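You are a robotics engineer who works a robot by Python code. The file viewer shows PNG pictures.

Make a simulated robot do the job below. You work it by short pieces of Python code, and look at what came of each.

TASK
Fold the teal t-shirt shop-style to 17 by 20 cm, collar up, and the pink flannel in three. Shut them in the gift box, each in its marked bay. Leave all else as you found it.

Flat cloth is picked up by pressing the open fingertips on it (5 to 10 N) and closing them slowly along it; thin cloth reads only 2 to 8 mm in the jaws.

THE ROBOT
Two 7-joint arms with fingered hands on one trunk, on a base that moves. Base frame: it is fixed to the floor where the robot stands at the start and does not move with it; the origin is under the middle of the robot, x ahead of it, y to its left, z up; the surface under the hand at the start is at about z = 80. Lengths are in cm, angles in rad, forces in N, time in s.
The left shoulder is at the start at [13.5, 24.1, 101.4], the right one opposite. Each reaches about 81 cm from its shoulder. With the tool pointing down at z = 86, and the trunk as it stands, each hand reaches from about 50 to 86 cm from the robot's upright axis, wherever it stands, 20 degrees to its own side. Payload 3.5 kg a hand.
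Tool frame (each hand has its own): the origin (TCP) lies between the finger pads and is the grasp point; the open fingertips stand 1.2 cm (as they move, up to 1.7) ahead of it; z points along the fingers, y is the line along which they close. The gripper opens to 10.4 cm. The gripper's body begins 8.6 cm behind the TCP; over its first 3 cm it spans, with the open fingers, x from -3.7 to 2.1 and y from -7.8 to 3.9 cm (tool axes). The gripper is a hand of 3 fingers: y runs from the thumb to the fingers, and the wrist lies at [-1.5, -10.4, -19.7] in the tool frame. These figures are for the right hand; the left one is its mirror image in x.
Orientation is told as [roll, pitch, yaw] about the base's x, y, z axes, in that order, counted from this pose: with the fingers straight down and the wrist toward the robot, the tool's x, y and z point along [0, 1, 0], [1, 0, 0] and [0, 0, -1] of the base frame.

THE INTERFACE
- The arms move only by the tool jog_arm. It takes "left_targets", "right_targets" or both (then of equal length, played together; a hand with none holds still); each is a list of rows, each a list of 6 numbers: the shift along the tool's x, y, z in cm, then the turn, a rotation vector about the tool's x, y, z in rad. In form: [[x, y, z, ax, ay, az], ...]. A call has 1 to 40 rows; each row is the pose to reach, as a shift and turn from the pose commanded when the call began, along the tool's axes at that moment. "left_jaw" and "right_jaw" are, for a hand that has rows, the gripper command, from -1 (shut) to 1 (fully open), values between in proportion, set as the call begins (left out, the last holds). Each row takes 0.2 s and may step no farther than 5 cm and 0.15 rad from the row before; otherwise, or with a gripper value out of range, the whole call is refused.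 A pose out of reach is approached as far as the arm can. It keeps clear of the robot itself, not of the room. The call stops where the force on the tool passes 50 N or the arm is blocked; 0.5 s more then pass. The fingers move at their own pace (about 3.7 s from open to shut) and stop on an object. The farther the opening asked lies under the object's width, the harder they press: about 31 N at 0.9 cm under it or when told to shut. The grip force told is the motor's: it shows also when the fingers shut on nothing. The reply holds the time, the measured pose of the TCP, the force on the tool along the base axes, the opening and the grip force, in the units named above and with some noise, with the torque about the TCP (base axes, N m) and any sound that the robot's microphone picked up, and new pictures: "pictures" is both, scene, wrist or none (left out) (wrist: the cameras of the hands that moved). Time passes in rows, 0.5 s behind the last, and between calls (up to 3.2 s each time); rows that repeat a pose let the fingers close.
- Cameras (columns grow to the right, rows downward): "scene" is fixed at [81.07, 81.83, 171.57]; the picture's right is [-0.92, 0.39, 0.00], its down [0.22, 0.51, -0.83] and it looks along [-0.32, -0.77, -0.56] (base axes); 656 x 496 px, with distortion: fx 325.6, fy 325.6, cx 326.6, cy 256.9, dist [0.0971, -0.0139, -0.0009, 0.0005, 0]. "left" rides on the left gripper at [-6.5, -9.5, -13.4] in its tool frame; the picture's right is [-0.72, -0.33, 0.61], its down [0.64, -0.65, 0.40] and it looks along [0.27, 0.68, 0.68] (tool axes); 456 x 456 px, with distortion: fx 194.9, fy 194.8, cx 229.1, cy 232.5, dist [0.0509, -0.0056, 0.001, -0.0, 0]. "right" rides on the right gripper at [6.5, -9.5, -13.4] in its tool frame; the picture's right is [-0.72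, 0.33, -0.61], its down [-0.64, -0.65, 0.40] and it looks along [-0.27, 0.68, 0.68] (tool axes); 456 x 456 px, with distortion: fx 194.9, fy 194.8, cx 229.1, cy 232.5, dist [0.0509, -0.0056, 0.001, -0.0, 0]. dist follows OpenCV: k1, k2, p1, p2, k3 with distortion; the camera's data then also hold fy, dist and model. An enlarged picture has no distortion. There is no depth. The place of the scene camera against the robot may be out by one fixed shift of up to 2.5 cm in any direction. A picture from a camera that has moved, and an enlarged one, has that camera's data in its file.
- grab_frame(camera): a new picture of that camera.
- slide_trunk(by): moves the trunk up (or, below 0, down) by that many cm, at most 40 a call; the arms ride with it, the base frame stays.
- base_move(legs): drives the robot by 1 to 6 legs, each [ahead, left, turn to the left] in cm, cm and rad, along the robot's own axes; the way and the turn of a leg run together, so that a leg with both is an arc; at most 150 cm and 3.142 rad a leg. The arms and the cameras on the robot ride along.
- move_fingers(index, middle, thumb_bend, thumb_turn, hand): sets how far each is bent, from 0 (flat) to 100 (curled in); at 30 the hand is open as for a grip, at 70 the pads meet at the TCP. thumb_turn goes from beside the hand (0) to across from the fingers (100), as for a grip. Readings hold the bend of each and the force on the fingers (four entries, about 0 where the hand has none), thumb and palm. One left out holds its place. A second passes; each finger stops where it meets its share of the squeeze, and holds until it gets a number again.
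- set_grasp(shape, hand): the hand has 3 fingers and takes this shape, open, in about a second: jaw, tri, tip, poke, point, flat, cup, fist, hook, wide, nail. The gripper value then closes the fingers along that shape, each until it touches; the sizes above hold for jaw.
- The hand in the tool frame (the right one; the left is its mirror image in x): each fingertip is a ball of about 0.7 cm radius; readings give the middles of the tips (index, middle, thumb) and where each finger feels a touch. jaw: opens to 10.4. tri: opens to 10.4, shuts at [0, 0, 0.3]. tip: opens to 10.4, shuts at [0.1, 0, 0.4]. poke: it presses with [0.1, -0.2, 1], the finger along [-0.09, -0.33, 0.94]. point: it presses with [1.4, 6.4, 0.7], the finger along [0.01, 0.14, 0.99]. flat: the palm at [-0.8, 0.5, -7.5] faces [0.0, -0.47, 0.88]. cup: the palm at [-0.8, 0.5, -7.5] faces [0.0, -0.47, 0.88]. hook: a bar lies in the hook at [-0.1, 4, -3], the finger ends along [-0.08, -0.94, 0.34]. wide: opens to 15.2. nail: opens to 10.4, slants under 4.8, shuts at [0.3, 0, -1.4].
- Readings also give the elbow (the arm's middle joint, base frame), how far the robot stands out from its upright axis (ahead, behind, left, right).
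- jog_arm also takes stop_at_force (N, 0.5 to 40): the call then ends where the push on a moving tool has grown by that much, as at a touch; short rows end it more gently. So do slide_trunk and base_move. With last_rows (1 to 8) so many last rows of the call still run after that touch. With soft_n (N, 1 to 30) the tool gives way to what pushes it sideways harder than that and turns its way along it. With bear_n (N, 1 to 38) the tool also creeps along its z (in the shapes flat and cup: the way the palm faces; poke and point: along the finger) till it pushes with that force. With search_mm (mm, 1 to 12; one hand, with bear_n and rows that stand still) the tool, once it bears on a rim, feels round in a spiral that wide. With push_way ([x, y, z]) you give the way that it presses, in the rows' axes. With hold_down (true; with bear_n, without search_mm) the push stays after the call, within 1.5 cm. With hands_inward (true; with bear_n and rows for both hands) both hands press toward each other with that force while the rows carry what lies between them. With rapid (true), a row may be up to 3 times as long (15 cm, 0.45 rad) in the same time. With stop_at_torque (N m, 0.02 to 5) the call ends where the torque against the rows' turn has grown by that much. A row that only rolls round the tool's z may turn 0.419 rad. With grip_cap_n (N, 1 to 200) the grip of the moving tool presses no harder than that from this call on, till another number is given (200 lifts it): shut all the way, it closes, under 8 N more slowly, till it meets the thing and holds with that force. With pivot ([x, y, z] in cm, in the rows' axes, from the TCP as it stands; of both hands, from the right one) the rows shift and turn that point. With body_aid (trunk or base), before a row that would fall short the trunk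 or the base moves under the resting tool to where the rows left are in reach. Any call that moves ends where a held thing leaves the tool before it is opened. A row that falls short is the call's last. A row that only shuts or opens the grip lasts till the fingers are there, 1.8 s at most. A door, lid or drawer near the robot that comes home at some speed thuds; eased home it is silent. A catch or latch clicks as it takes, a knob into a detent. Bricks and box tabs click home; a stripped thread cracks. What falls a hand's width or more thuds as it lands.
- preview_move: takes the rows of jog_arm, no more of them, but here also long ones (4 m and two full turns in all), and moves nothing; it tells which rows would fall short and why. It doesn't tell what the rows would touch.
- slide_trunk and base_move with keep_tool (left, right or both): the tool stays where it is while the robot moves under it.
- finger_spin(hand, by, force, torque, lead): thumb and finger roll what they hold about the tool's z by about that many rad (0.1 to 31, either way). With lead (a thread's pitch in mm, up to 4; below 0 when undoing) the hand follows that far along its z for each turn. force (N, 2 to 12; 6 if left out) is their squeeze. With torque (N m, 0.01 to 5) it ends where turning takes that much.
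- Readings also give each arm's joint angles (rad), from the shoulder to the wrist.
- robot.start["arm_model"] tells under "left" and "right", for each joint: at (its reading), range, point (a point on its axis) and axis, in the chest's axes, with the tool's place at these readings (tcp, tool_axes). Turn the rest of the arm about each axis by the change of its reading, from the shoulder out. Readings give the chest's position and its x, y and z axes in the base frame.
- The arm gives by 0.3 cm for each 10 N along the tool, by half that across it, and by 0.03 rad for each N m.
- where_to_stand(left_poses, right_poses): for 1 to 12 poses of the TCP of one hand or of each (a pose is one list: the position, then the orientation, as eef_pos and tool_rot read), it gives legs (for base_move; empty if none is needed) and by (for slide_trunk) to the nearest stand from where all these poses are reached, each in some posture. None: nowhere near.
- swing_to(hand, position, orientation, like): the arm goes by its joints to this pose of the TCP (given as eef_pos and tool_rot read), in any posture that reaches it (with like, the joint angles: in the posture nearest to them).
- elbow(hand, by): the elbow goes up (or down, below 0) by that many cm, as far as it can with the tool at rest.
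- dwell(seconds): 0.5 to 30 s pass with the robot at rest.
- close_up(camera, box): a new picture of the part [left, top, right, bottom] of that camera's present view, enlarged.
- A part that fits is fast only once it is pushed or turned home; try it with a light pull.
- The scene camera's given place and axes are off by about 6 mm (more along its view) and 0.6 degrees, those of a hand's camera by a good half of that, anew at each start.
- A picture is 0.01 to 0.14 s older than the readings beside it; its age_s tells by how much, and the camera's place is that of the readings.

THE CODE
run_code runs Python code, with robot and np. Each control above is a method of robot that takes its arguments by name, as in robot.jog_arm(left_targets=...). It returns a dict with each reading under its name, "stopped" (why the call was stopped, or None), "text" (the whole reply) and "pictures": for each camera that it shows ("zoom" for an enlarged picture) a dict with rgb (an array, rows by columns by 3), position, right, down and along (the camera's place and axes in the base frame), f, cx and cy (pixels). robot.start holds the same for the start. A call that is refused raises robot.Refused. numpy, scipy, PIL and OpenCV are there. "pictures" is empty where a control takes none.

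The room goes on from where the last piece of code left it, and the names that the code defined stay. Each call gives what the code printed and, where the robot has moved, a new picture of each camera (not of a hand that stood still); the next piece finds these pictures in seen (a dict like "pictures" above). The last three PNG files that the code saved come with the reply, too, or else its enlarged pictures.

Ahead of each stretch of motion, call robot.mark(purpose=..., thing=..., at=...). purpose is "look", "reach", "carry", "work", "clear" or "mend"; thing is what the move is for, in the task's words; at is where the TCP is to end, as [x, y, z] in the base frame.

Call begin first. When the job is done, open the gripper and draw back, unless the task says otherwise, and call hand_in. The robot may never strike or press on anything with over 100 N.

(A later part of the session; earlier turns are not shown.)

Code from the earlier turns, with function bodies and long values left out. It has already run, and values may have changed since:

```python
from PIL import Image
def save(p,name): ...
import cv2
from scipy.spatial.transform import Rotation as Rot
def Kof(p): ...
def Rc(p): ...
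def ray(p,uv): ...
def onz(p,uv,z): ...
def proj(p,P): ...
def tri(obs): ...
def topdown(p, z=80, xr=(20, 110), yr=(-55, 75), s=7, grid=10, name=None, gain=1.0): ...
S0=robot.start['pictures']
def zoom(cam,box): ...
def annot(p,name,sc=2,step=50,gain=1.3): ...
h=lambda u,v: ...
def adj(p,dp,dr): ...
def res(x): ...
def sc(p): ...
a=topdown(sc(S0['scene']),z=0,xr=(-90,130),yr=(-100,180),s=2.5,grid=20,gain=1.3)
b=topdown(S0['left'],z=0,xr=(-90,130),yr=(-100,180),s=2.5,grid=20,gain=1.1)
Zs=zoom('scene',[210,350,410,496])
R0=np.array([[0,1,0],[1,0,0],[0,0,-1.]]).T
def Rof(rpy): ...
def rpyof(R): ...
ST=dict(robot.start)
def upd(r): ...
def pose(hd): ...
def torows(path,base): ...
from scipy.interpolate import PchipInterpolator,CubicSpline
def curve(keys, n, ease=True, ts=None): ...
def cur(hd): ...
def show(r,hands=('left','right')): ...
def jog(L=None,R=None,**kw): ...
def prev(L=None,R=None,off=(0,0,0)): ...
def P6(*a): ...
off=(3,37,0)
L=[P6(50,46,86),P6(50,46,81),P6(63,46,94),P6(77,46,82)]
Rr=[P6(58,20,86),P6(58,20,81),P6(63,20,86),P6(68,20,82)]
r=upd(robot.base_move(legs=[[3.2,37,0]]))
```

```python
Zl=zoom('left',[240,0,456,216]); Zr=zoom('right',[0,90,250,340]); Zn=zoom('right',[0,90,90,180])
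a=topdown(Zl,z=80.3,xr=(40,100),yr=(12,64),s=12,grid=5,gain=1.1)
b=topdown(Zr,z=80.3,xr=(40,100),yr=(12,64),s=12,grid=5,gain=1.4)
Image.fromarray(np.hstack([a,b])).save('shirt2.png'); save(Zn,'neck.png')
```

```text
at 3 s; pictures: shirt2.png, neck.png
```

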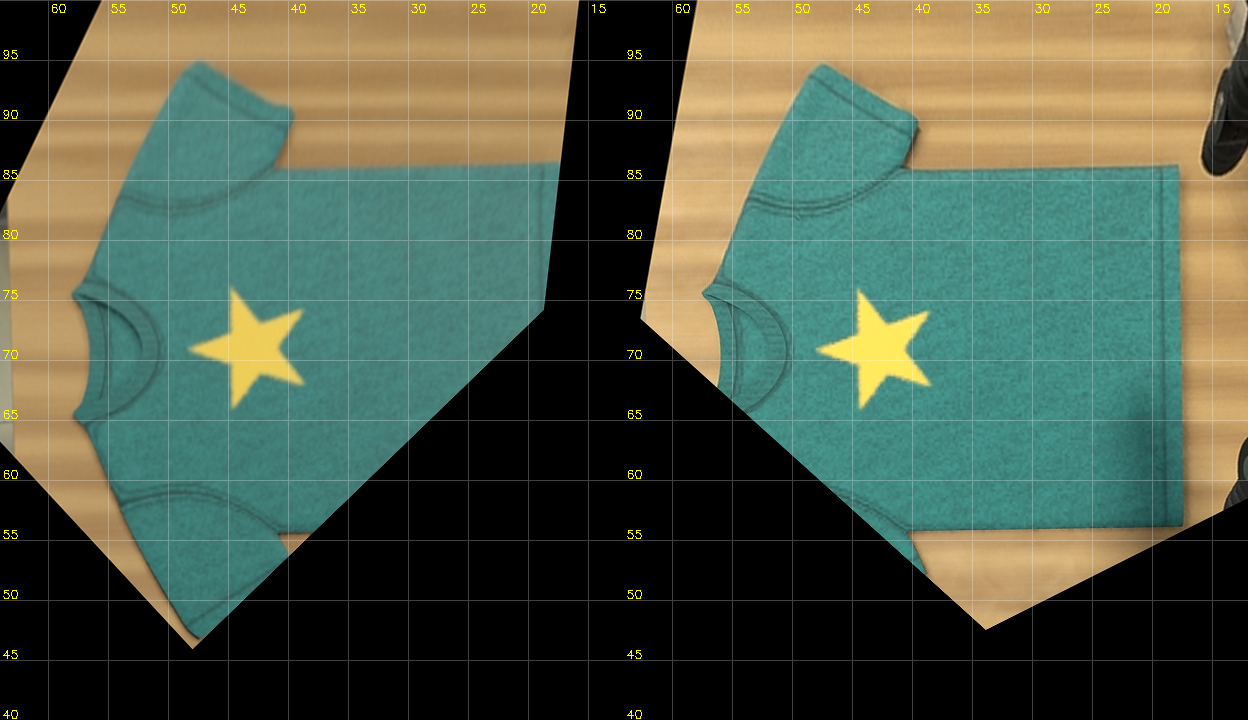

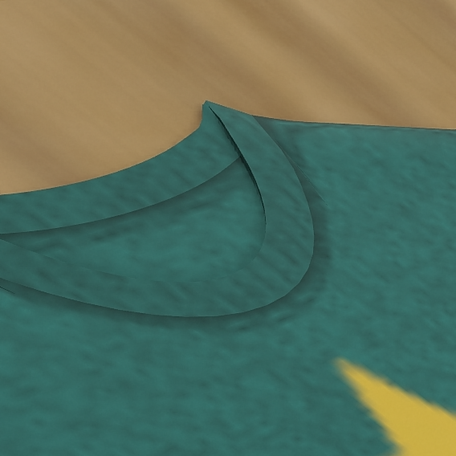

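```python
gL=np.array([62.0,52.0]); gR=np.array([62.55,20.6])
robot.mark(purpose='reach',thing='teal t-shirt',at=[62.0,52.0,83.0])
L=curve([cur('left'),[60.5,53.5,88,0,0,.016],[*gL,83.0,0,0,.016]],11)
Rr=curve([cur('right'),[62.3,20.8,88,0,0,.016],[*gR,83.0,0,0,.016]],11)
r=jog(L,Rr,left_jaw=0.0,right_jaw=0.0)
print(r['left_fingertips'],r['right_fingertips'],r['left_bend'])
```

```text
t 5.3 stopped None
  left [61.94 51.99 82.95] [0.002 0.002 0.014] F [ 0.2  0.5 -0.2] w 5.14 g 0.1 ff [0.0, 0.1, 0.1, 0.0, 0.0, 0.1]
  right [62.5  20.67 83.  ] [0.002 0.    0.016] F [-0.1 -0.3  0.3] w 5.14 g 0.0 ff [0.0, 0.1, 0.1, 0.0, 0.1, 0.0]
[[-0.62, 3.32, 0.4], [1.07, 3.33, 0.35], [0.09, -3.43, 0.37]] [[0.59, 3.23, 0.37], [-1.12, 3.31, 0.37], [0.04, -3.44, 0.2]] [50.0, 50.0, 50.0, 100.0]
at 5 s; pictures: scene, right, left
```

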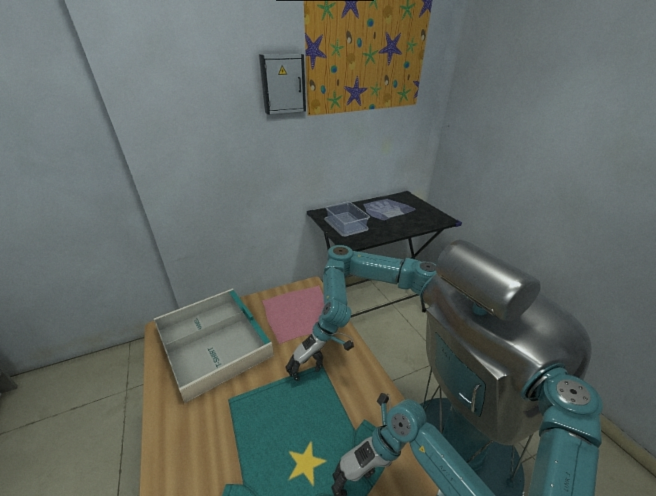

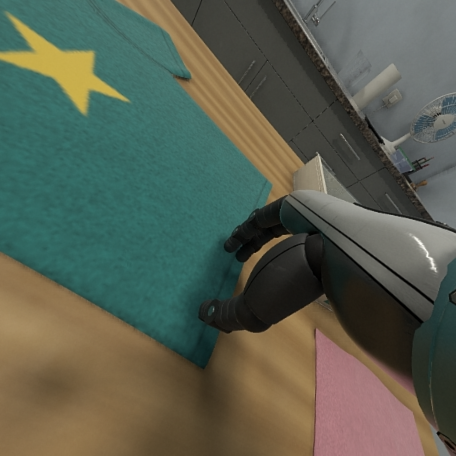

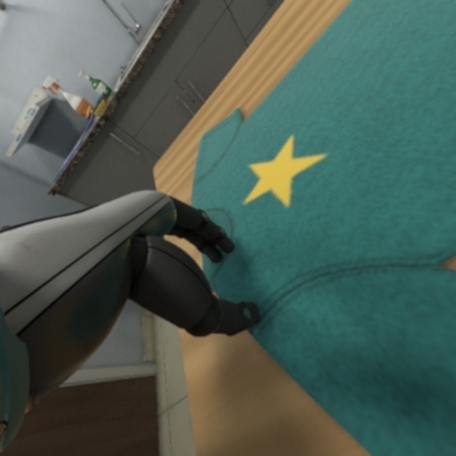

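```python
robot.mark(purpose='reach',thing='teal t-shirt',at=[62.0,52.0,81.2])
rows=[[0,0,z,0,0,0] for z in (0.4,0.7,0.8,0.8,0.8,0.8,0.8)]
r=upd(robot.jog_arm(left_targets=rows,right_targets=rows,bear_n=7)); print(r['text'])
```

```text
t: 7.2
left_eef_pos: [61.99, 52.06, 81.26]
left_tool_rot: [0.0, -0.003, 0.014]
left_ft_force: [0.3, -0.2, 7.7]
left_mean force: [0.38, -0.06, 6.46]
left_ft_torque: [0.02, 0.05, 0.01]
left_width: 5.18
left_grasp_force: 0.2
left_shape: jaw
left_bend: [50.0, 50.0, 50.0, 100.0]
left_finger forces: [0.0, 0.0, 0.0, 0.0, 0.1, 0.0]
left_fingertips: [[-0.62, 3.32, 0.4], [1.07, 3.33, 0.35], [0.09, -3.43, 0.37]]
left_joint angles: [1.63, 0.654, -1.265, 1.986, 0.812, -1.573, 1.218]
left_elbow: [40.8, 78.7, 95.4]
right_eef_pos: [62.55, 20.68, 81.35]
right_tool_rot: [0.003, -0.007, 0.016]
right_ft_force: [0.1, -0.1, 8.5]
right_mean force: [-0.15, -0.54, 5.89]
right_ft_torque: [0.07, 0.06, 0.05]
right_width: 5.18
right_grasp_force: 0.2
right_shape: jaw
right_bend: [50.0, 50.0, 50.0, 100.0]
right_finger forces: [0.1, 0.0, 0.1, 0.0, 0.0, 0.0]
right_fingertips: [[0.59, 3.23, 0.37], [-1.12, 3.31, 0.37], [0.04, -3.44, 0.2]]
right_joint angles: [1.887, 0.833, -1.571, 2.021, 0.944, -1.335, 1.265]
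right_elbow: [39.4, -6.0, 101.1]
left joints allow a turn about the tool's z of: [3.491, -2.443]
right joints allow a turn about the tool's z of: [2.443, -3.491]
trunk travel left (down, up): [-11.5, 63.9]
robot x, y, heading: [3.01, 37.91, 0.011]
stands out: [66.0, 24.0, 47.0, 50.0]
chest position: [14.41, 38.11, 102.04]
chest axes: [[0.9472, 0.0121, -0.3205], [-0.0128, 0.9999, -0.0001], [0.3204, 0.0042, 0.9473]]
at 7 s; pictures: scene, right, left
```

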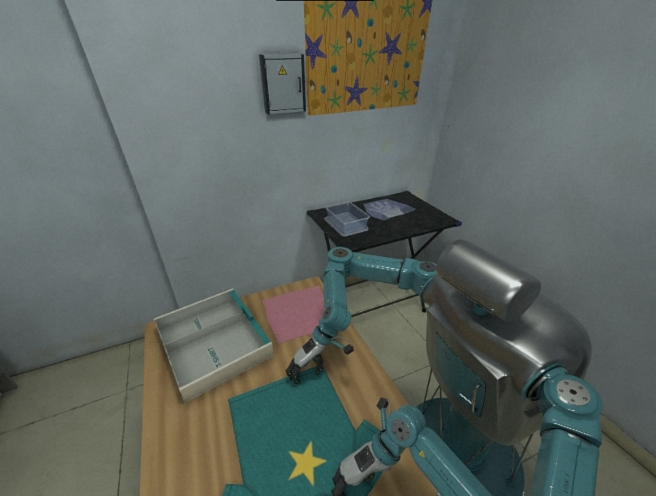

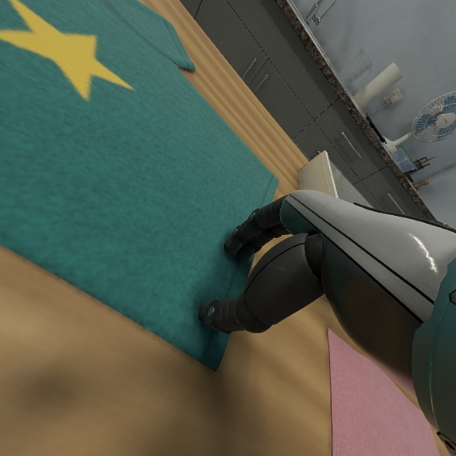

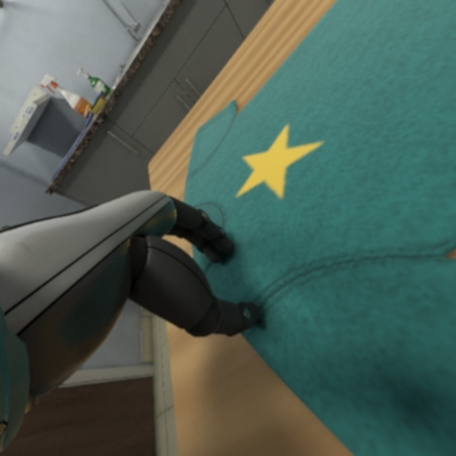

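```python
robot.mark(purpose='work',thing='teal t-shirt',at=[62.0,52.0,81.2])
rows=[[0,0,0,0,0,0]]*10
r=upd(robot.jog_arm(left_targets=rows,right_targets=rows,bear_n=7,left_jaw=-1,right_jaw=-1)); show(r); print(r['left_fingertips'],r['right_fingertips'])
zoom('left',[150,190,330,370]); zoom('right',[130,190,310,370]); zoom('scene',[220,340,420,496]);
```

```text
t 11.8 stopped None
  left [61.92 52.   81.3 ] [-0.002 -0.002  0.012] F [-0.7 -1.6  7.1] w 0.0 g 31.4 ff [0.0, 0.1, 0.0, 0.0, 0.0, 0.0]
  right [62.48 20.66 81.4 ] [ 0.004 -0.004  0.014] F [-0.4 -0.5  7.3] w 0.0 g 31.3 ff [0.0, 0.0, 0.0, 0.0, 0.1, 0.0]
[[-0.56, 0.43, 0.37], [1.11, 0.3, 0.42], [-0.04, -1.24, 0.4]] [[0.58, 0.25, 0.49], [-1.05, -0.04, 0.29], [0.08, -1.16, 0.39]]
at 12 s; pictures: scene, right, left, 032_zoom.png, 033_zoom.png, 034_zoom.png
```

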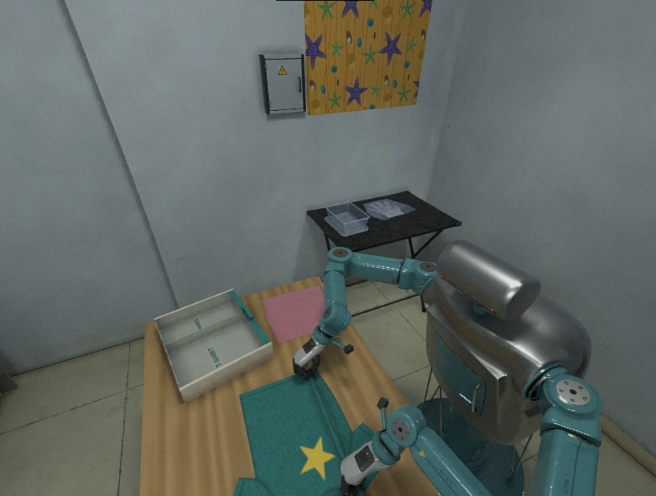

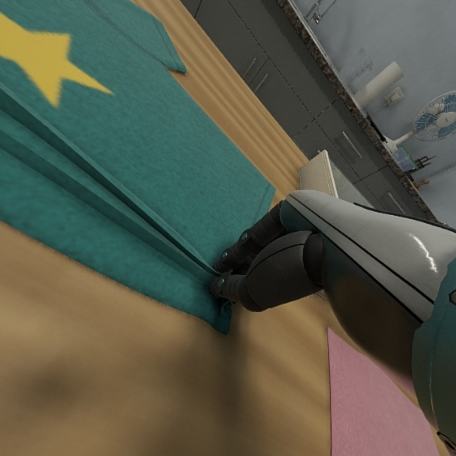

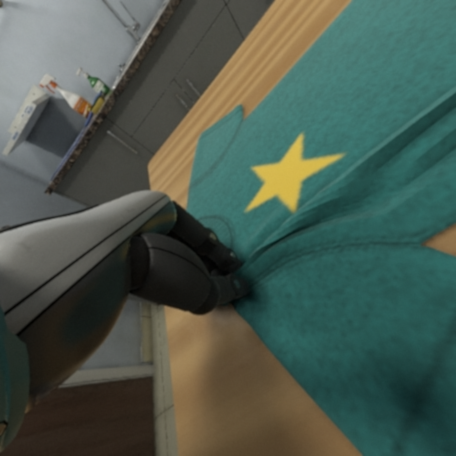

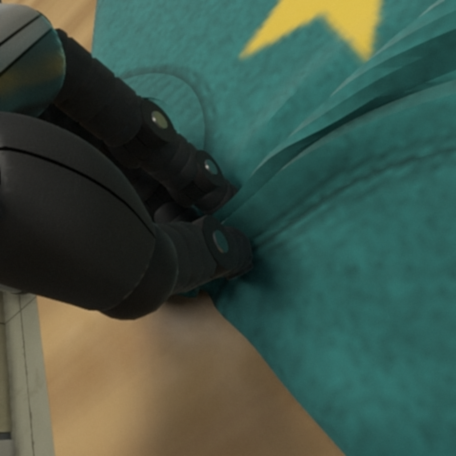

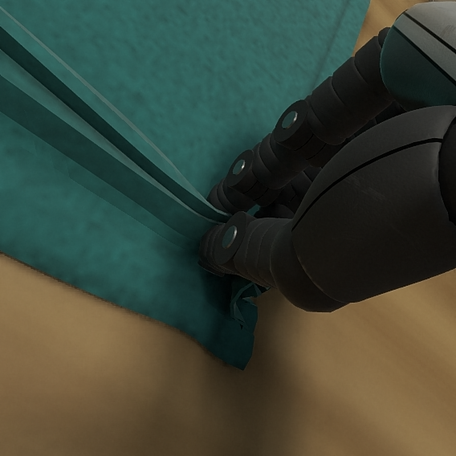

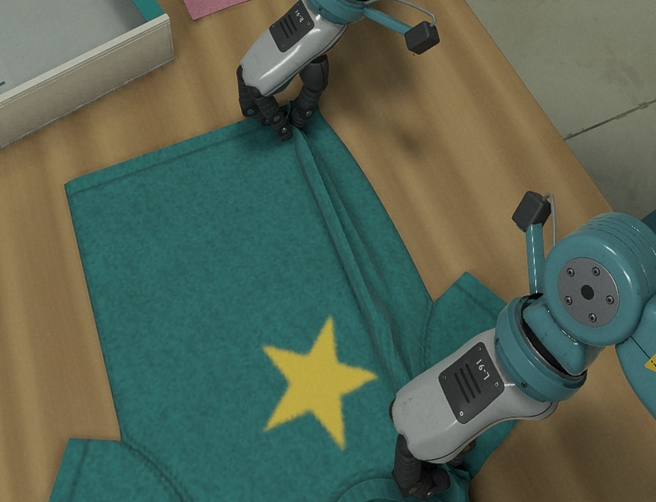

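```python
robot.mark(purpose='work',thing='teal t-shirt',at=[58,52,97])
L=curve([cur('left'),[61.5,52,86,0,0,.014],[58.0,52,97,0,0,.014]],10)
Rr=curve([cur('right'),[62.0,20.66,86,0,0,.014],[58.4,20.66,97,0,0,.014]],10)
r=jog(L,Rr)
zoom('scene',[220,300,460,496]);
```

```text
t 14.3 stopped None
  left [58.11 51.95 96.59] [0.002 0.002 0.014] F [ 0.5 -0.5 -0.3] w 0.0 g 30.5 ff [0.1, 0.1, 0.0, 0.1, 0.0, 0.0]
  right [58.53 20.68 96.59] [-0.007  0.002  0.016] F [ 0.  -0.1 -0.5] w 0.0 g 31.3 ff [0.1, 0.1, 0.0, 0.0, 0.0, 0.0]
at 14 s; pictures: scene, right, left, 037_zoom.png
```

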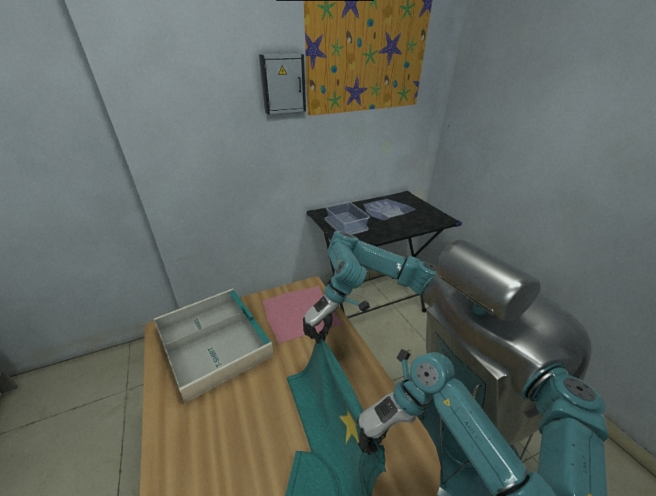

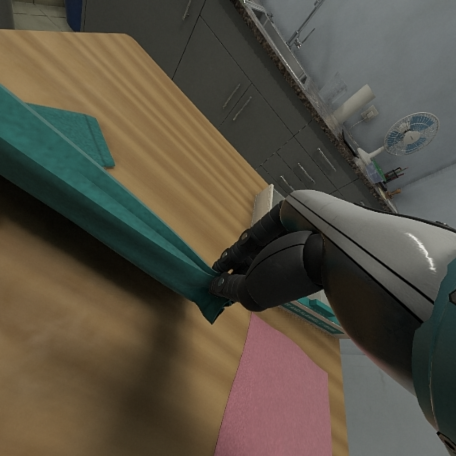

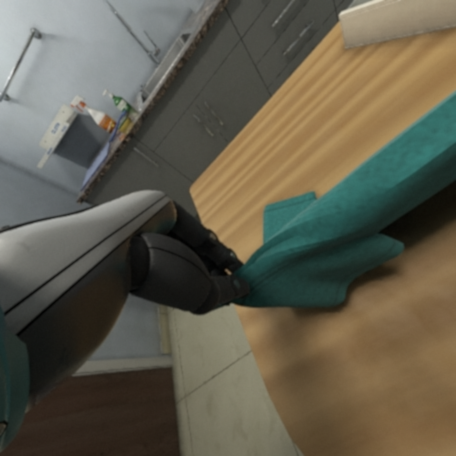

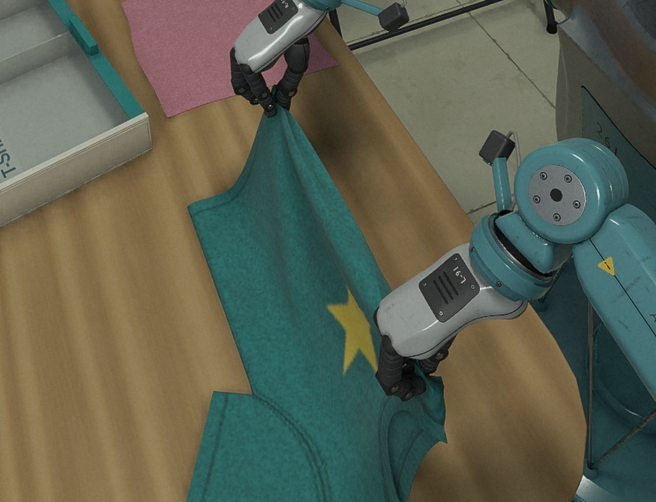

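```python
L=curve([cur('left'),[53,52.2,107,0,0,.014],[48.0,52.3,114,0,0,.014]],12)
Rr=curve([cur('right'),[53.4,20.5,107,0,0,.014],[48.4,20.4,114,0,0,.014]],12)
p=prev(L,Rr)
if 'every row' in p['text']:
    robot.mark(purpose='work',thing='teal t-shirt',at=[48,52.3,114])
    r=jog(L,Rr)
    zoom('scene',[260,280,500,496]);
```

```text
every row is in reach
left fingertips at the last pose, as now bent (base frame): [[48.4, 51.7, 113.5], [48.3, 53.4, 113.6], [46.8, 52.2, 113.7]]
right fingertips at the last pose, as now bent (base frame): [[48.7, 20.9, 113.6], [48.4, 19.2, 113.7], [47.2, 20.4, 113.6]]
t 17.6 stopped None
  left [ 47.98  52.22 113.98] [0.002 0.    0.014] F [ 0.2 -0.9 -0.5] w 0.0 g 31.2 ff [0.0, 0.1, 0.1, 0.2, 0.0, 0.0]
  right [ 48.38  20.37 114.01] [ 0.002 -0.002  0.014] F [ 0.3  0.8 -0.2] w 0.0 g 31.2 ff [0.0, 0.1, 0.1, 0.1, 0.0, 0.0]
at 18 s; pictures: scene, right, left, 041_zoom.png
```

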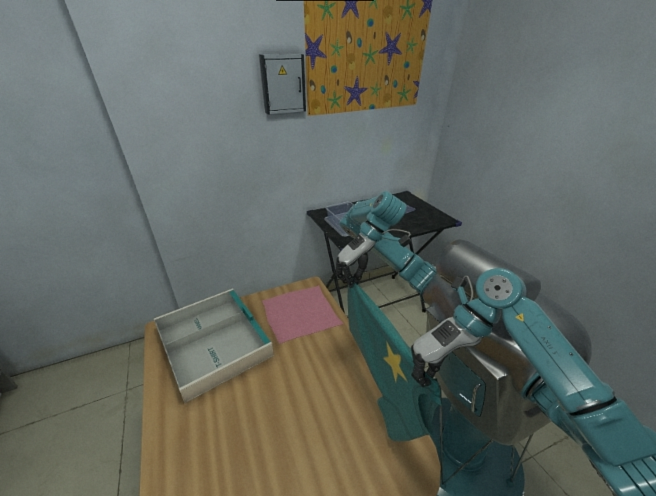

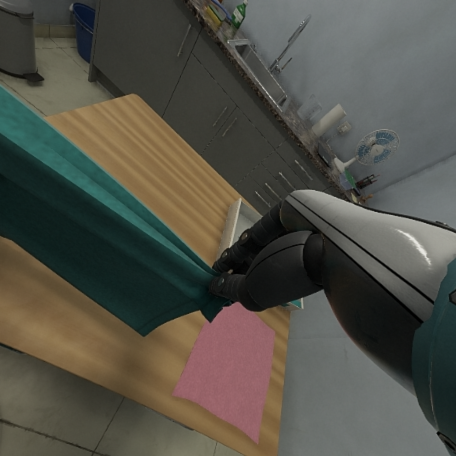

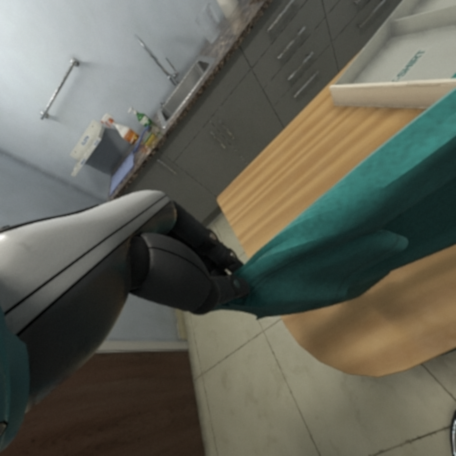

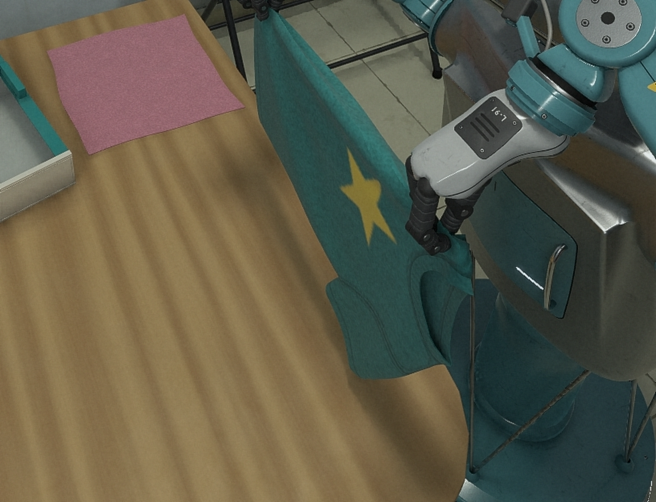

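```python
Z=sc(zoom('scene',[260,280,500,496]))
def onplane(p,uv,ax,val):
    d=ray(p,uv); o=np.array(p['position']); return o+d*((val-o[ax])/d[:,ax])[:,None]
for uv in [(355,377),(327,286),(445,364)]:
    print(uv,[onplane(Z,[uv],0,x)[0] for x in (48,50,52)],onz(Z,[uv],80.2)[0])
zoom('scene',[360,380,460,460]);
```

```text
(355, 377) [array([48.   , 46.671, 80.27 ]), array([50.   , 48.86 , 85.653]), array([52.   , 51.049, 91.036])] [47.974 46.643 80.2  ]
(327, 286) [array([48.   , 39.266, 87.056]), array([50.   , 41.896, 92.034]), array([52.   , 44.527, 97.013])] [45.246 35.644 80.2  ]
(445, 364) [array([ 48.   ,  57.328, 101.413]), array([ 50.   ,  58.881, 105.535]), array([ 52.   ,  60.435, 109.658])] [37.709 49.335 80.2  ]
at 19 s; pictures: 043_zoom.png, 044_zoom.png
```

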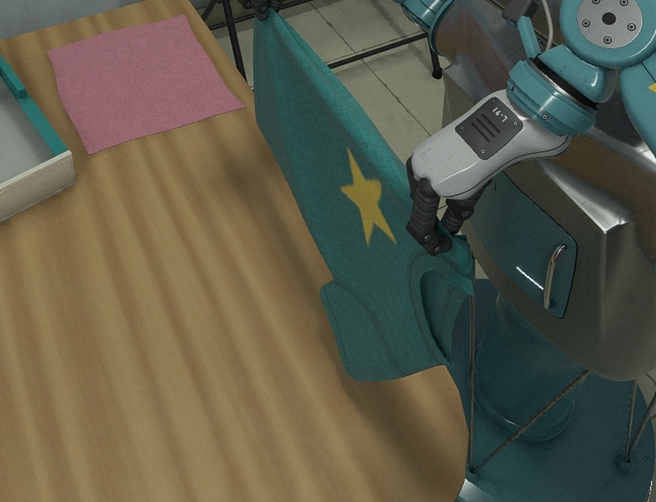

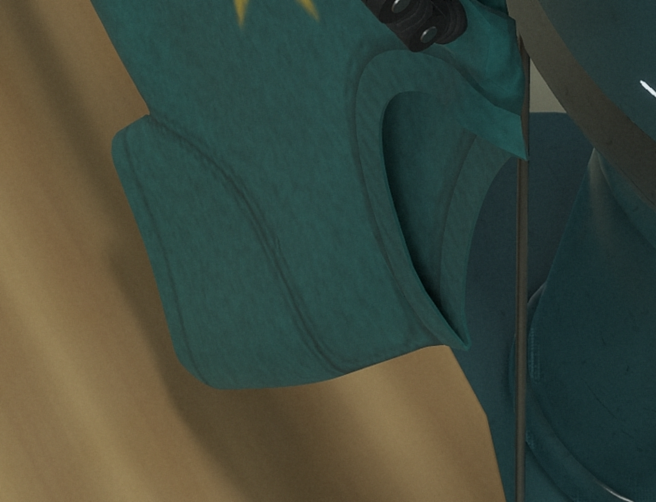

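```python
def mk(xz,dx,y): return [[x+dx,y,z,0,0,.014] for x,z in xz]
xz=[(52.5,111.5),(59,106),(70,95),(78.5,86),(82,82.4)]
L=curve([cur('left')]+mk(xz,0,52.25),28)
Rr=curve([cur('right')]+mk(xz,.4,20.4),28)
p=prev(L,Rr)
if 'every row' in p['text']:
    robot.mark(purpose='work',thing='teal t-shirt',at=[82,52.25,82.4])
    r=jog(L,Rr)
    zoom('scene',[200,320,440,496]);
```

```text
every row is in reach
left fingertips at the last pose, as now bent (base frame): [[82.4, 51.8, 81.9], [82.3, 53.5, 82.0], [80.8, 52.3, 82.1]]
right fingertips at the last pose, as now bent (base frame): [[82.6, 21.0, 81.9], [82.3, 19.3, 82.0], [81.1, 20.4, 81.9]]
t 25.3 stopped None
  left [81.96 52.35 82.41] [0.002 0.002 0.014] F [-0.1 -0.9  0.5] w 0.0 g 30.5 ff [0.0, 0.1, 0.0, 0.1, 0.1, 0.0]
  right [82.25 20.41 82.28] [0.003 0.002 0.014] F [0.  1.4 0. ] w 0.0 g 30.9 ff [0.0, 0.1, 0.1, 0.0, 0.1, 0.0]
at 25 s; pictures: scene, right, left, 047_zoom.png
```

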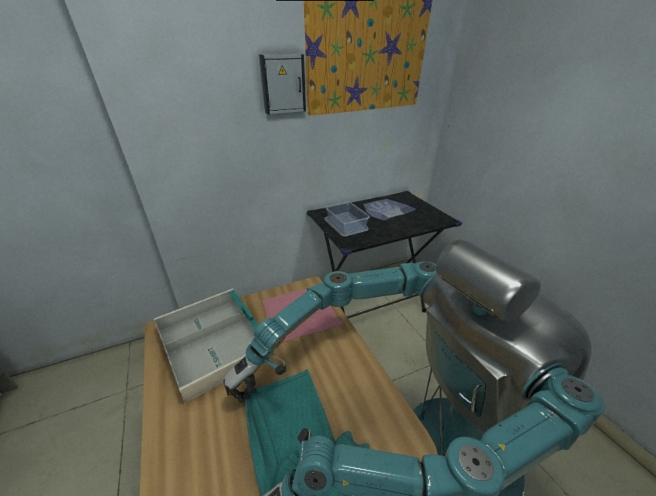

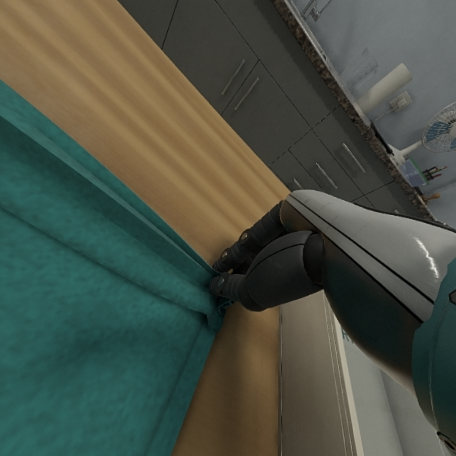

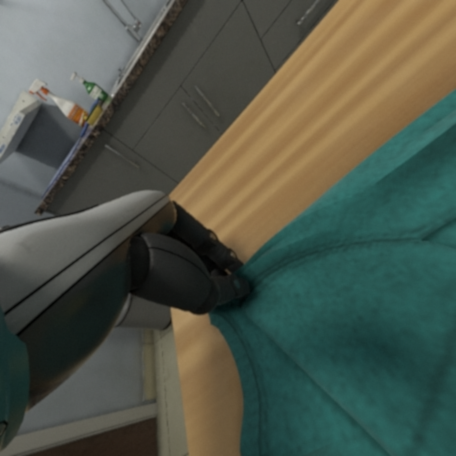

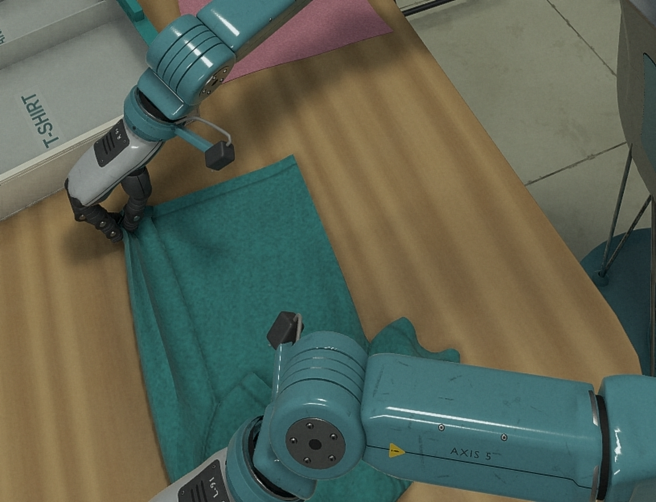

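```python
robot.mark(purpose='clear',thing='teal t-shirt',at=[56,52,96])
def rel(hd,end):
    c=cur(hd)
    a=curve([c,c+[0.7,0,0.4,0,0,0]],4,ease=False)
    b=curve([c+[0.7,0,0.4,0,0,0],c+[0.5,0,4,0,0,0],[c[0]-8,c[1],92,0,0,.014],end],14)
    return a+b
L=rel('left',[54,51,96,0,0,.014]); Rr=rel('right',[59,20.5,96,0,0,.014])
r=jog(L,Rr,left_jaw=0,right_jaw=0)
Z=sc(zoom('scene',[200,340,420,496]))
a=topdown(Z,z=80.4,xr=(40,95),yr=(12,64),s=10,grid=5,gain=1.4)
b=topdown(zoom('right',[0,100,300,400]),z=80.4,xr=(40,95),yr=(12,64),s=10,grid=5,gain=1.4)
c=topdown(zoom('left',[156,60,456,360]),z=80.4,xr=(40,95),yr=(12,64),s=10,grid=5,gain=1.1)
Image.fromarray(np.hstack([a,b,c])).save('td.png'); save(Z,'z.png')
```

```text
t 29.6 stopped None
  left [54.   51.01 95.97] [-0.005  0.     0.016] F [0.7 0.2 0. ] w 5.18 g 0.1 ff [0.0, 0.1, 0.0, 0.0, 0.0, 0.0]
  right [59.04 20.56 96.04] [0.002 0.    0.014] F [ 0.3 -0.3  0.2] w 5.25 g 0.1 ff [0.0, 0.0, 0.1, 0.0, 0.0, 0.1]
at 30 s; pictures: scene, right, left, td.png, z.png
```

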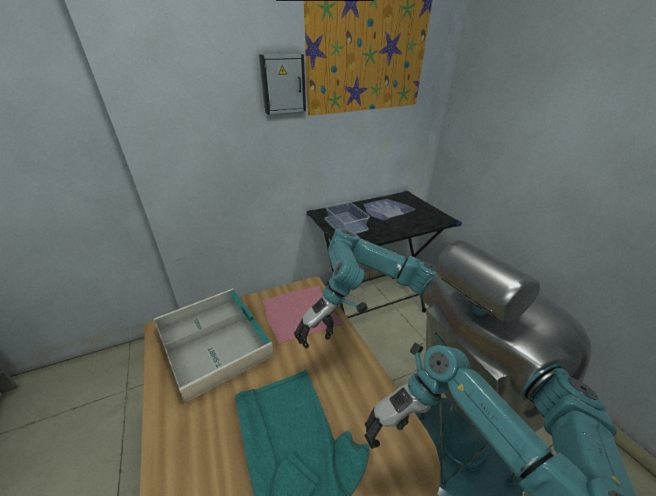

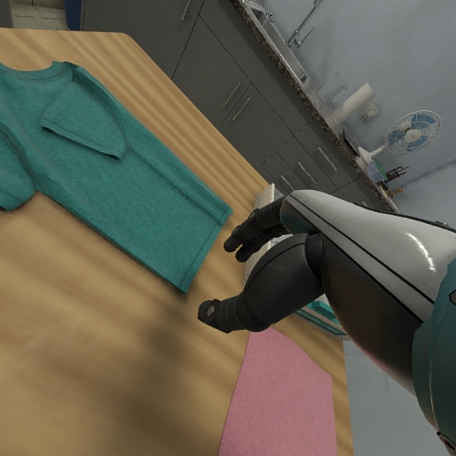

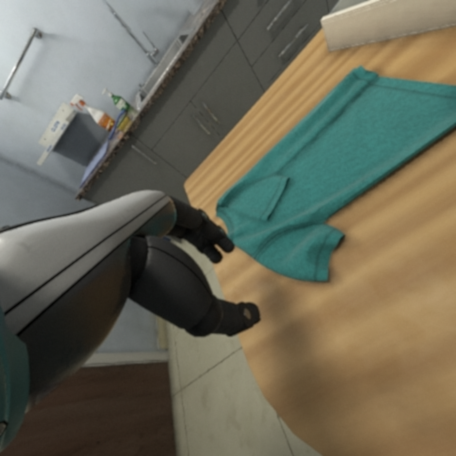

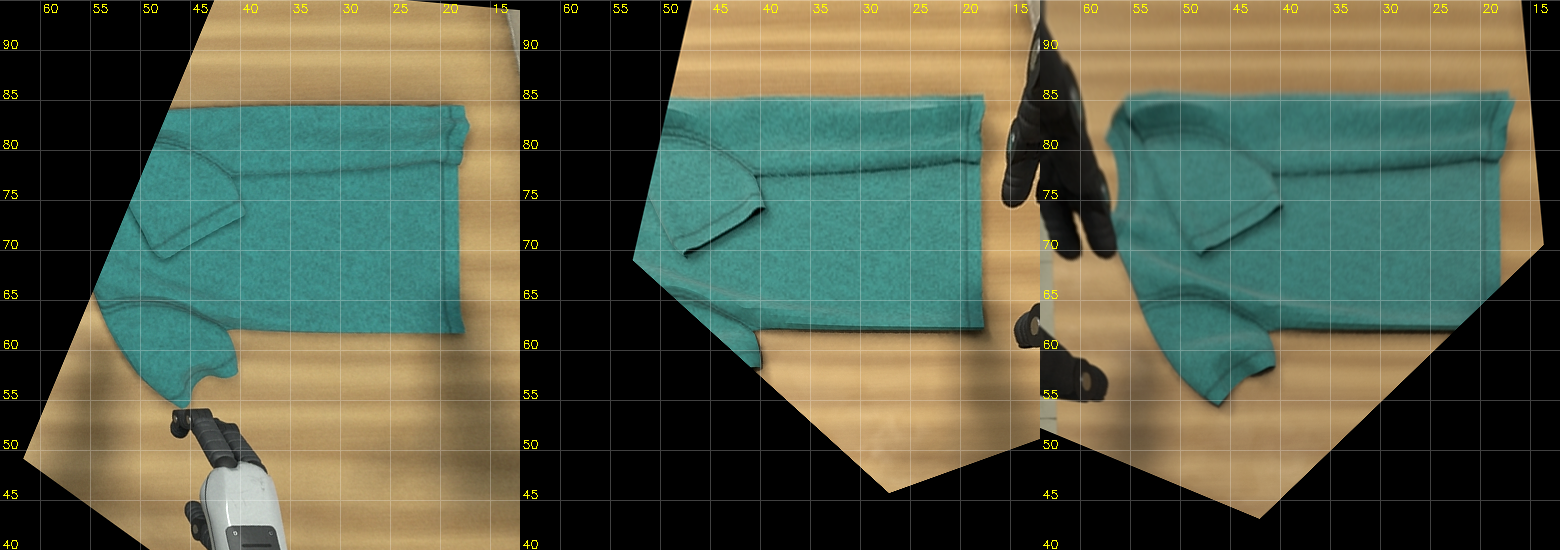

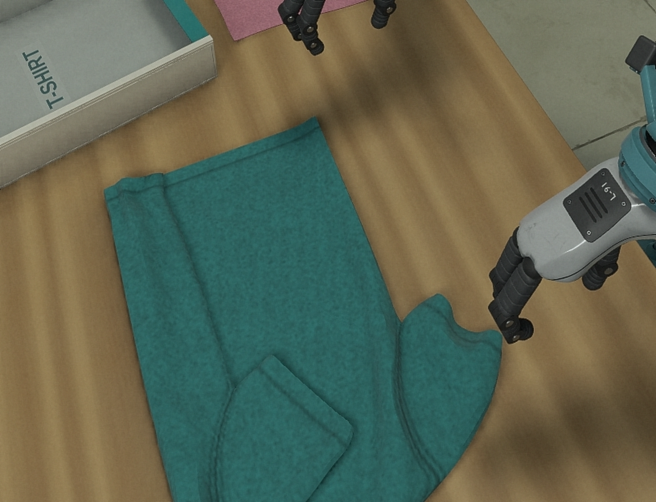

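```python
Z1=zoom('left',[210,170,370,330]); Z2=zoom('right',[120,190,250,320]); Z3=zoom('right',[0,50,180,230])
```

```text
at 30 s; pictures: 054_zoom.png, 055_zoom.png, 056_zoom.png
```

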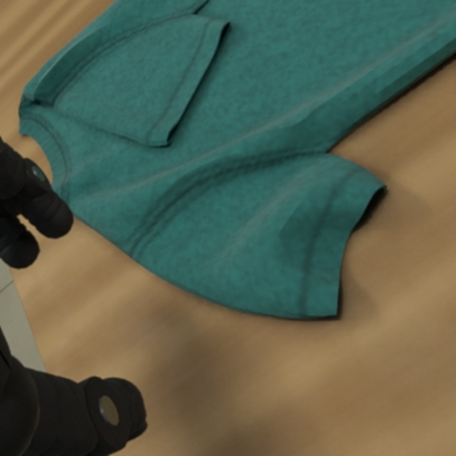

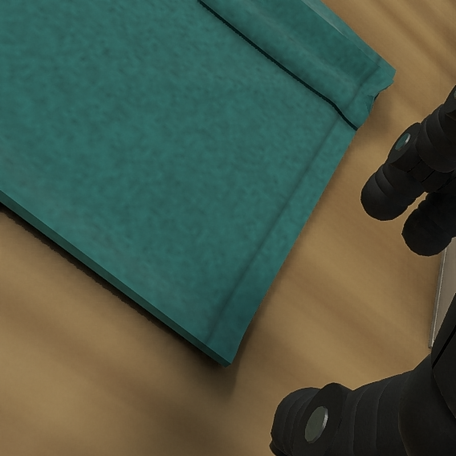

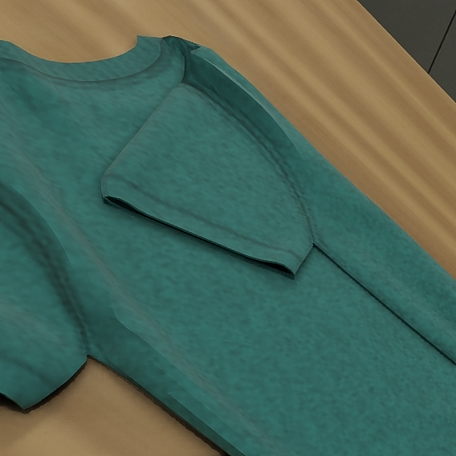

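```python
print('hem near',tri([(Z2,(229,364)),(Z,(317.5,117.5))]),onz(Z2,[(229,364)],80.2),onz(Z,[(317.5,117.5)],80.2))
print('sleeve tip',tri([(Z1,(338,316)),(Z,(503,334))]),onz(Z1,[(338,316)],80.2))
print('sleeve low',tri([(Z1,(385,187)),(Z,(442,294))]))
print('armpit',tri([(Z1,(330,153)),(Z,(400,321)),(Z3,(87,357))]))
print('far hem',tri([(Z2,(395,70)),(Z,(105,190))]))
print('sleeve1 tip',tri([(Z1,(168,146)),(Z,(354,432)),(Z3,(103,198))]))
print('neck far',tri([(Z1,(20,133)),(Z3,(137,36))]))
print('far edge',onz(Z,[(105,190),(125,280),(150,390),(172,497)],80.5))
print('near edge',onz(Z2,[(229,364),(120,290),(0,208)],80.2))
print('sleeve top edge',onz(Z1,[(338,316),(280,318),(200,295),(130,255),(70,212)],80.3))
```

```text
hem near (array([61.743, 18.048, 81.068]), [0.25935298410976615, 0.25935298410976865]) [[62.297 17.533 80.2  ]] [[61.455 17.699 80.2  ]]
sleeve tip (array([54.158, 46.074, 81.029]), [0.02748758377454654, 0.027487583774544064]) [[54.418 46.144 80.2  ]]
sleeve low (array([57.731, 40.75 , 81.34 ]), [0.1473441958126669, 0.14734419581265693])
armpit (array([61.932, 40.984, 79.846]), [0.10088150824247265, 0.06594651099453042, 0.09630231267773365])
far hem (array([84.302, 18.097, 81.187]), [0.1915818663237001, 0.19158186632369853])
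sleeve1 tip (array([69.299, 47.866, 80.285]), [0.09643923968366878, 0.21870454770417605, 0.25235670511458086])
neck far (array([81.748, 57.747, 79.634]), [0.06159171686935154, 0.06159171686937231])
far edge [[84.27  17.825 80.5  ]
 [84.154 27.931 80.5  ]
 [83.992 38.363 80.5  ]
 [84.027 46.846 80.5  ]]
near edge [[62.297 17.533 80.2  ]
 [62.079 23.416 80.2  ]
 [61.883 29.217 80.2  ]]
sleeve top edge [[54.384 46.139 80.3  ]
 [55.825 48.444 80.3  ]
 [59.359 51.367 80.3  ]
 [64.346 53.911 80.3  ]
 [70.416 56.395 80.3  ]]
at 30 s; pictures: none, as the robot has not moved
```

```python
robot.mark(purpose='reach',thing='teal t-shirt',at=[57.4,46.3,82.3])
L=curve([cur('left'),[57.0,46.8,87,0,0,0],[57.4,46.3,82.4,0,0,0]],9)
Rr=curve([cur('right'),[63.9,20.15,87,0,0,.22],[64.55,20.1,82.4,0,0,.25]],9)
r=jog(L,Rr,left_jaw=-.46,right_jaw=-.46)
def tips(hd):
    p,R=pose(hd); return p+np.array(ST[hd+'_fingertips'])@R.T
print(tips('left'),tips('right'))
def marked(cam,box,P,name,gain=1.4):
    Z=zoom(cam,box); Zp=sc(Z) if cam=='scene' else Z
    im=np.clip(Z['rgb']*gain,0,255).astype(np.uint8)
    for u,v in proj(Zp,P): cv2.circle(im,(int(round(u)),int(round(v))),3,(255,0,0),-1)
    Image.fromarray(im).save(name); return Zp
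def foot(hd,z=80.3):
    t=tips(hd); t[:,2]=z; return t
Zl=marked('left',[170,210,320,360],foot('left'),'l.png',1.1); Zr=marked('right',[140,210,290,360],foot('right'),'r.png')
```

```text
t 32.0 stopped None
  left [57.45 46.32 82.38] [ 0.004 -0.004  0.005] F [-0.1  0.4 -0.3] w 2.76 g 0.0 ff [0.0, 0.0, 0.0, 0.0, 0.1, 0.0]
  right [64.54 20.06 82.38] [-0.005  0.005  0.25 ] F [0.4 0.2 0.7] w 2.73 g 0.1 ff [0.0, 0.0, 0.1, 0.0, 0.0, 0.0]
[[59.535 45.692 81.946]
 [59.506 47.472 81.953]
 [55.261 46.32  82.081]] [[66.459 21.147 81.986]
 [66.865 19.516 81.975]
 [62.439 19.553 82.101]]
at 32 s; pictures: scene, right, left, l.png, r.png
```

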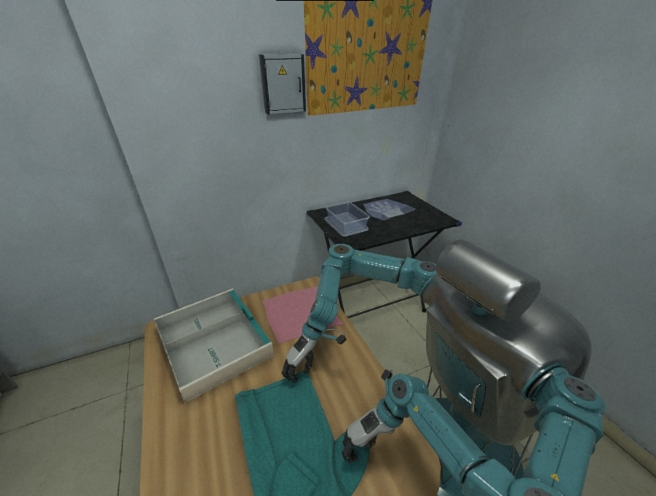

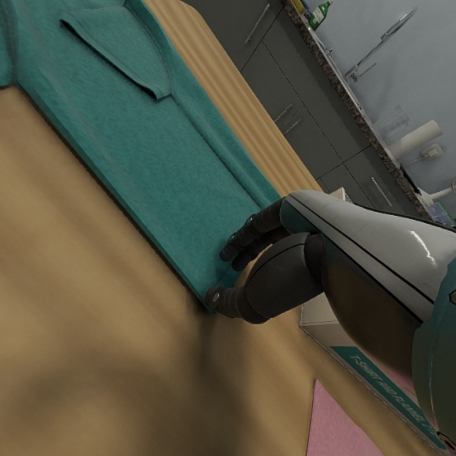

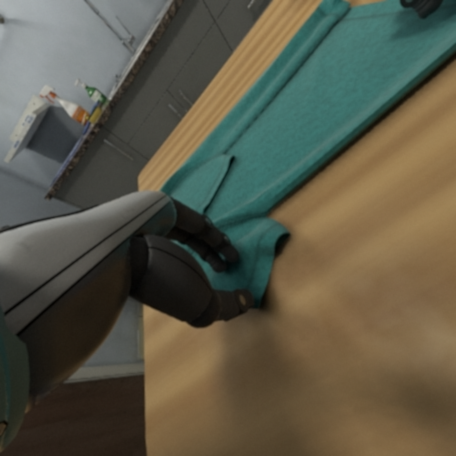

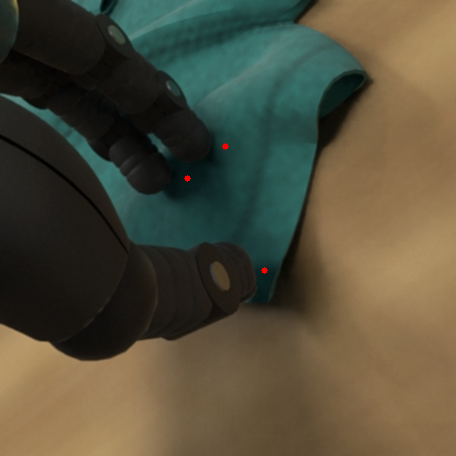

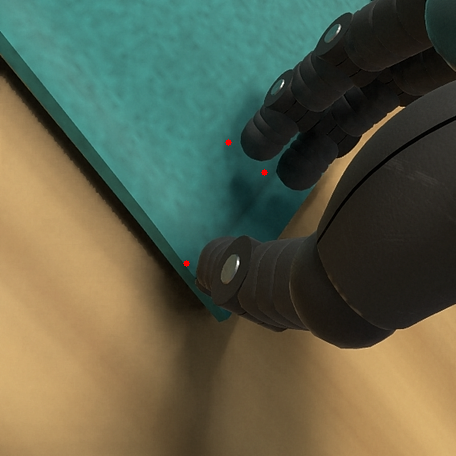

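```python
def pinch(hands,drop=0.9,n=7,nclose=7,side={}):
    kw={h+'_targets':[[side.get(h,(0,0))[0],side.get(h,(0,0))[1],z,0,0,0] for z in (drop*.5,drop*.85,drop,drop,drop)] for h in hands}
    r=upd(robot.jog_arm(bear_n=n,**kw)); show(r,hands)
    kw={h+'_targets':[[0]*6]*nclose for h in hands}; kw.update({h+'_jaw':-1 for h in hands})
    r=upd(robot.jog_arm(bear_n=n,**kw)); show(r,hands)
    for h in hands: print(r[h+'_fingertips'])
    return r
robot.mark(purpose='work',thing='teal t-shirt',at=[57.45,46.3,81.3])
r=pinch(['left','right'],drop=0.8,side={'right':(0,.15),'left':(0,.1)},nclose=6)
Zl=zoom('left',[170,210,320,360]); Zr=zoom('right',[140,210,290,360]); Z=sc(zoom('scene',[200,340,420,496]))
print('far edge',onz(Z,[(105,190),(125,280),(150,390),(172,497)],80.5))
```

```text
t 33.8 stopped None
  left [57.56 46.25 81.29] [ 0.002 -0.007  0.007] F [0.1 1.1 8.9] w 2.76 g 0.1 ff [0.1, 0.0, 0.0, 0.1, 0.1, 0.0]
  right [64.74 20.12 81.37] [-0.004 -0.003  0.251] F [-0.3 -1.2  8.3] w 2.76 g 0.1 ff [0.1, 0.0, 0.0, 0.1, 0.0, 0.0]
t 36.7 stopped None
  left [57.5  46.24 81.29] [ 0.    -0.005  0.005] F [-0.3 -1.2  8.1] w 0.0 g 31.3 ff [0.1, 0.0, 0.1, 0.0, 0.1, 0.0]
  right [64.74 20.1  81.4 ] [-0.004  0.     0.251] F [0.8 0.6 6.3] w 0.0 g 30.3 ff [0.0, 0.1, 0.1, 0.0, 0.0, 0.0]
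[[-0.72, 0.13, 0.44], [1.14, 0.21, 0.38], [0.09, -0.76, 0.27]]
[[0.6, 0.42, 0.57], [-1.11, 0.51, 0.42], [-0.02, -0.96, 0.43]]
far edge [[84.27  17.825 80.5  ]
 [84.154 27.931 80.5  ]
 [83.992 38.363 80.5  ]
 [84.027 46.846 80.5  ]]
at 37 s; pictures: scene, right, left, 063_zoom.png, 064_zoom.png, 065_zoom.png
```

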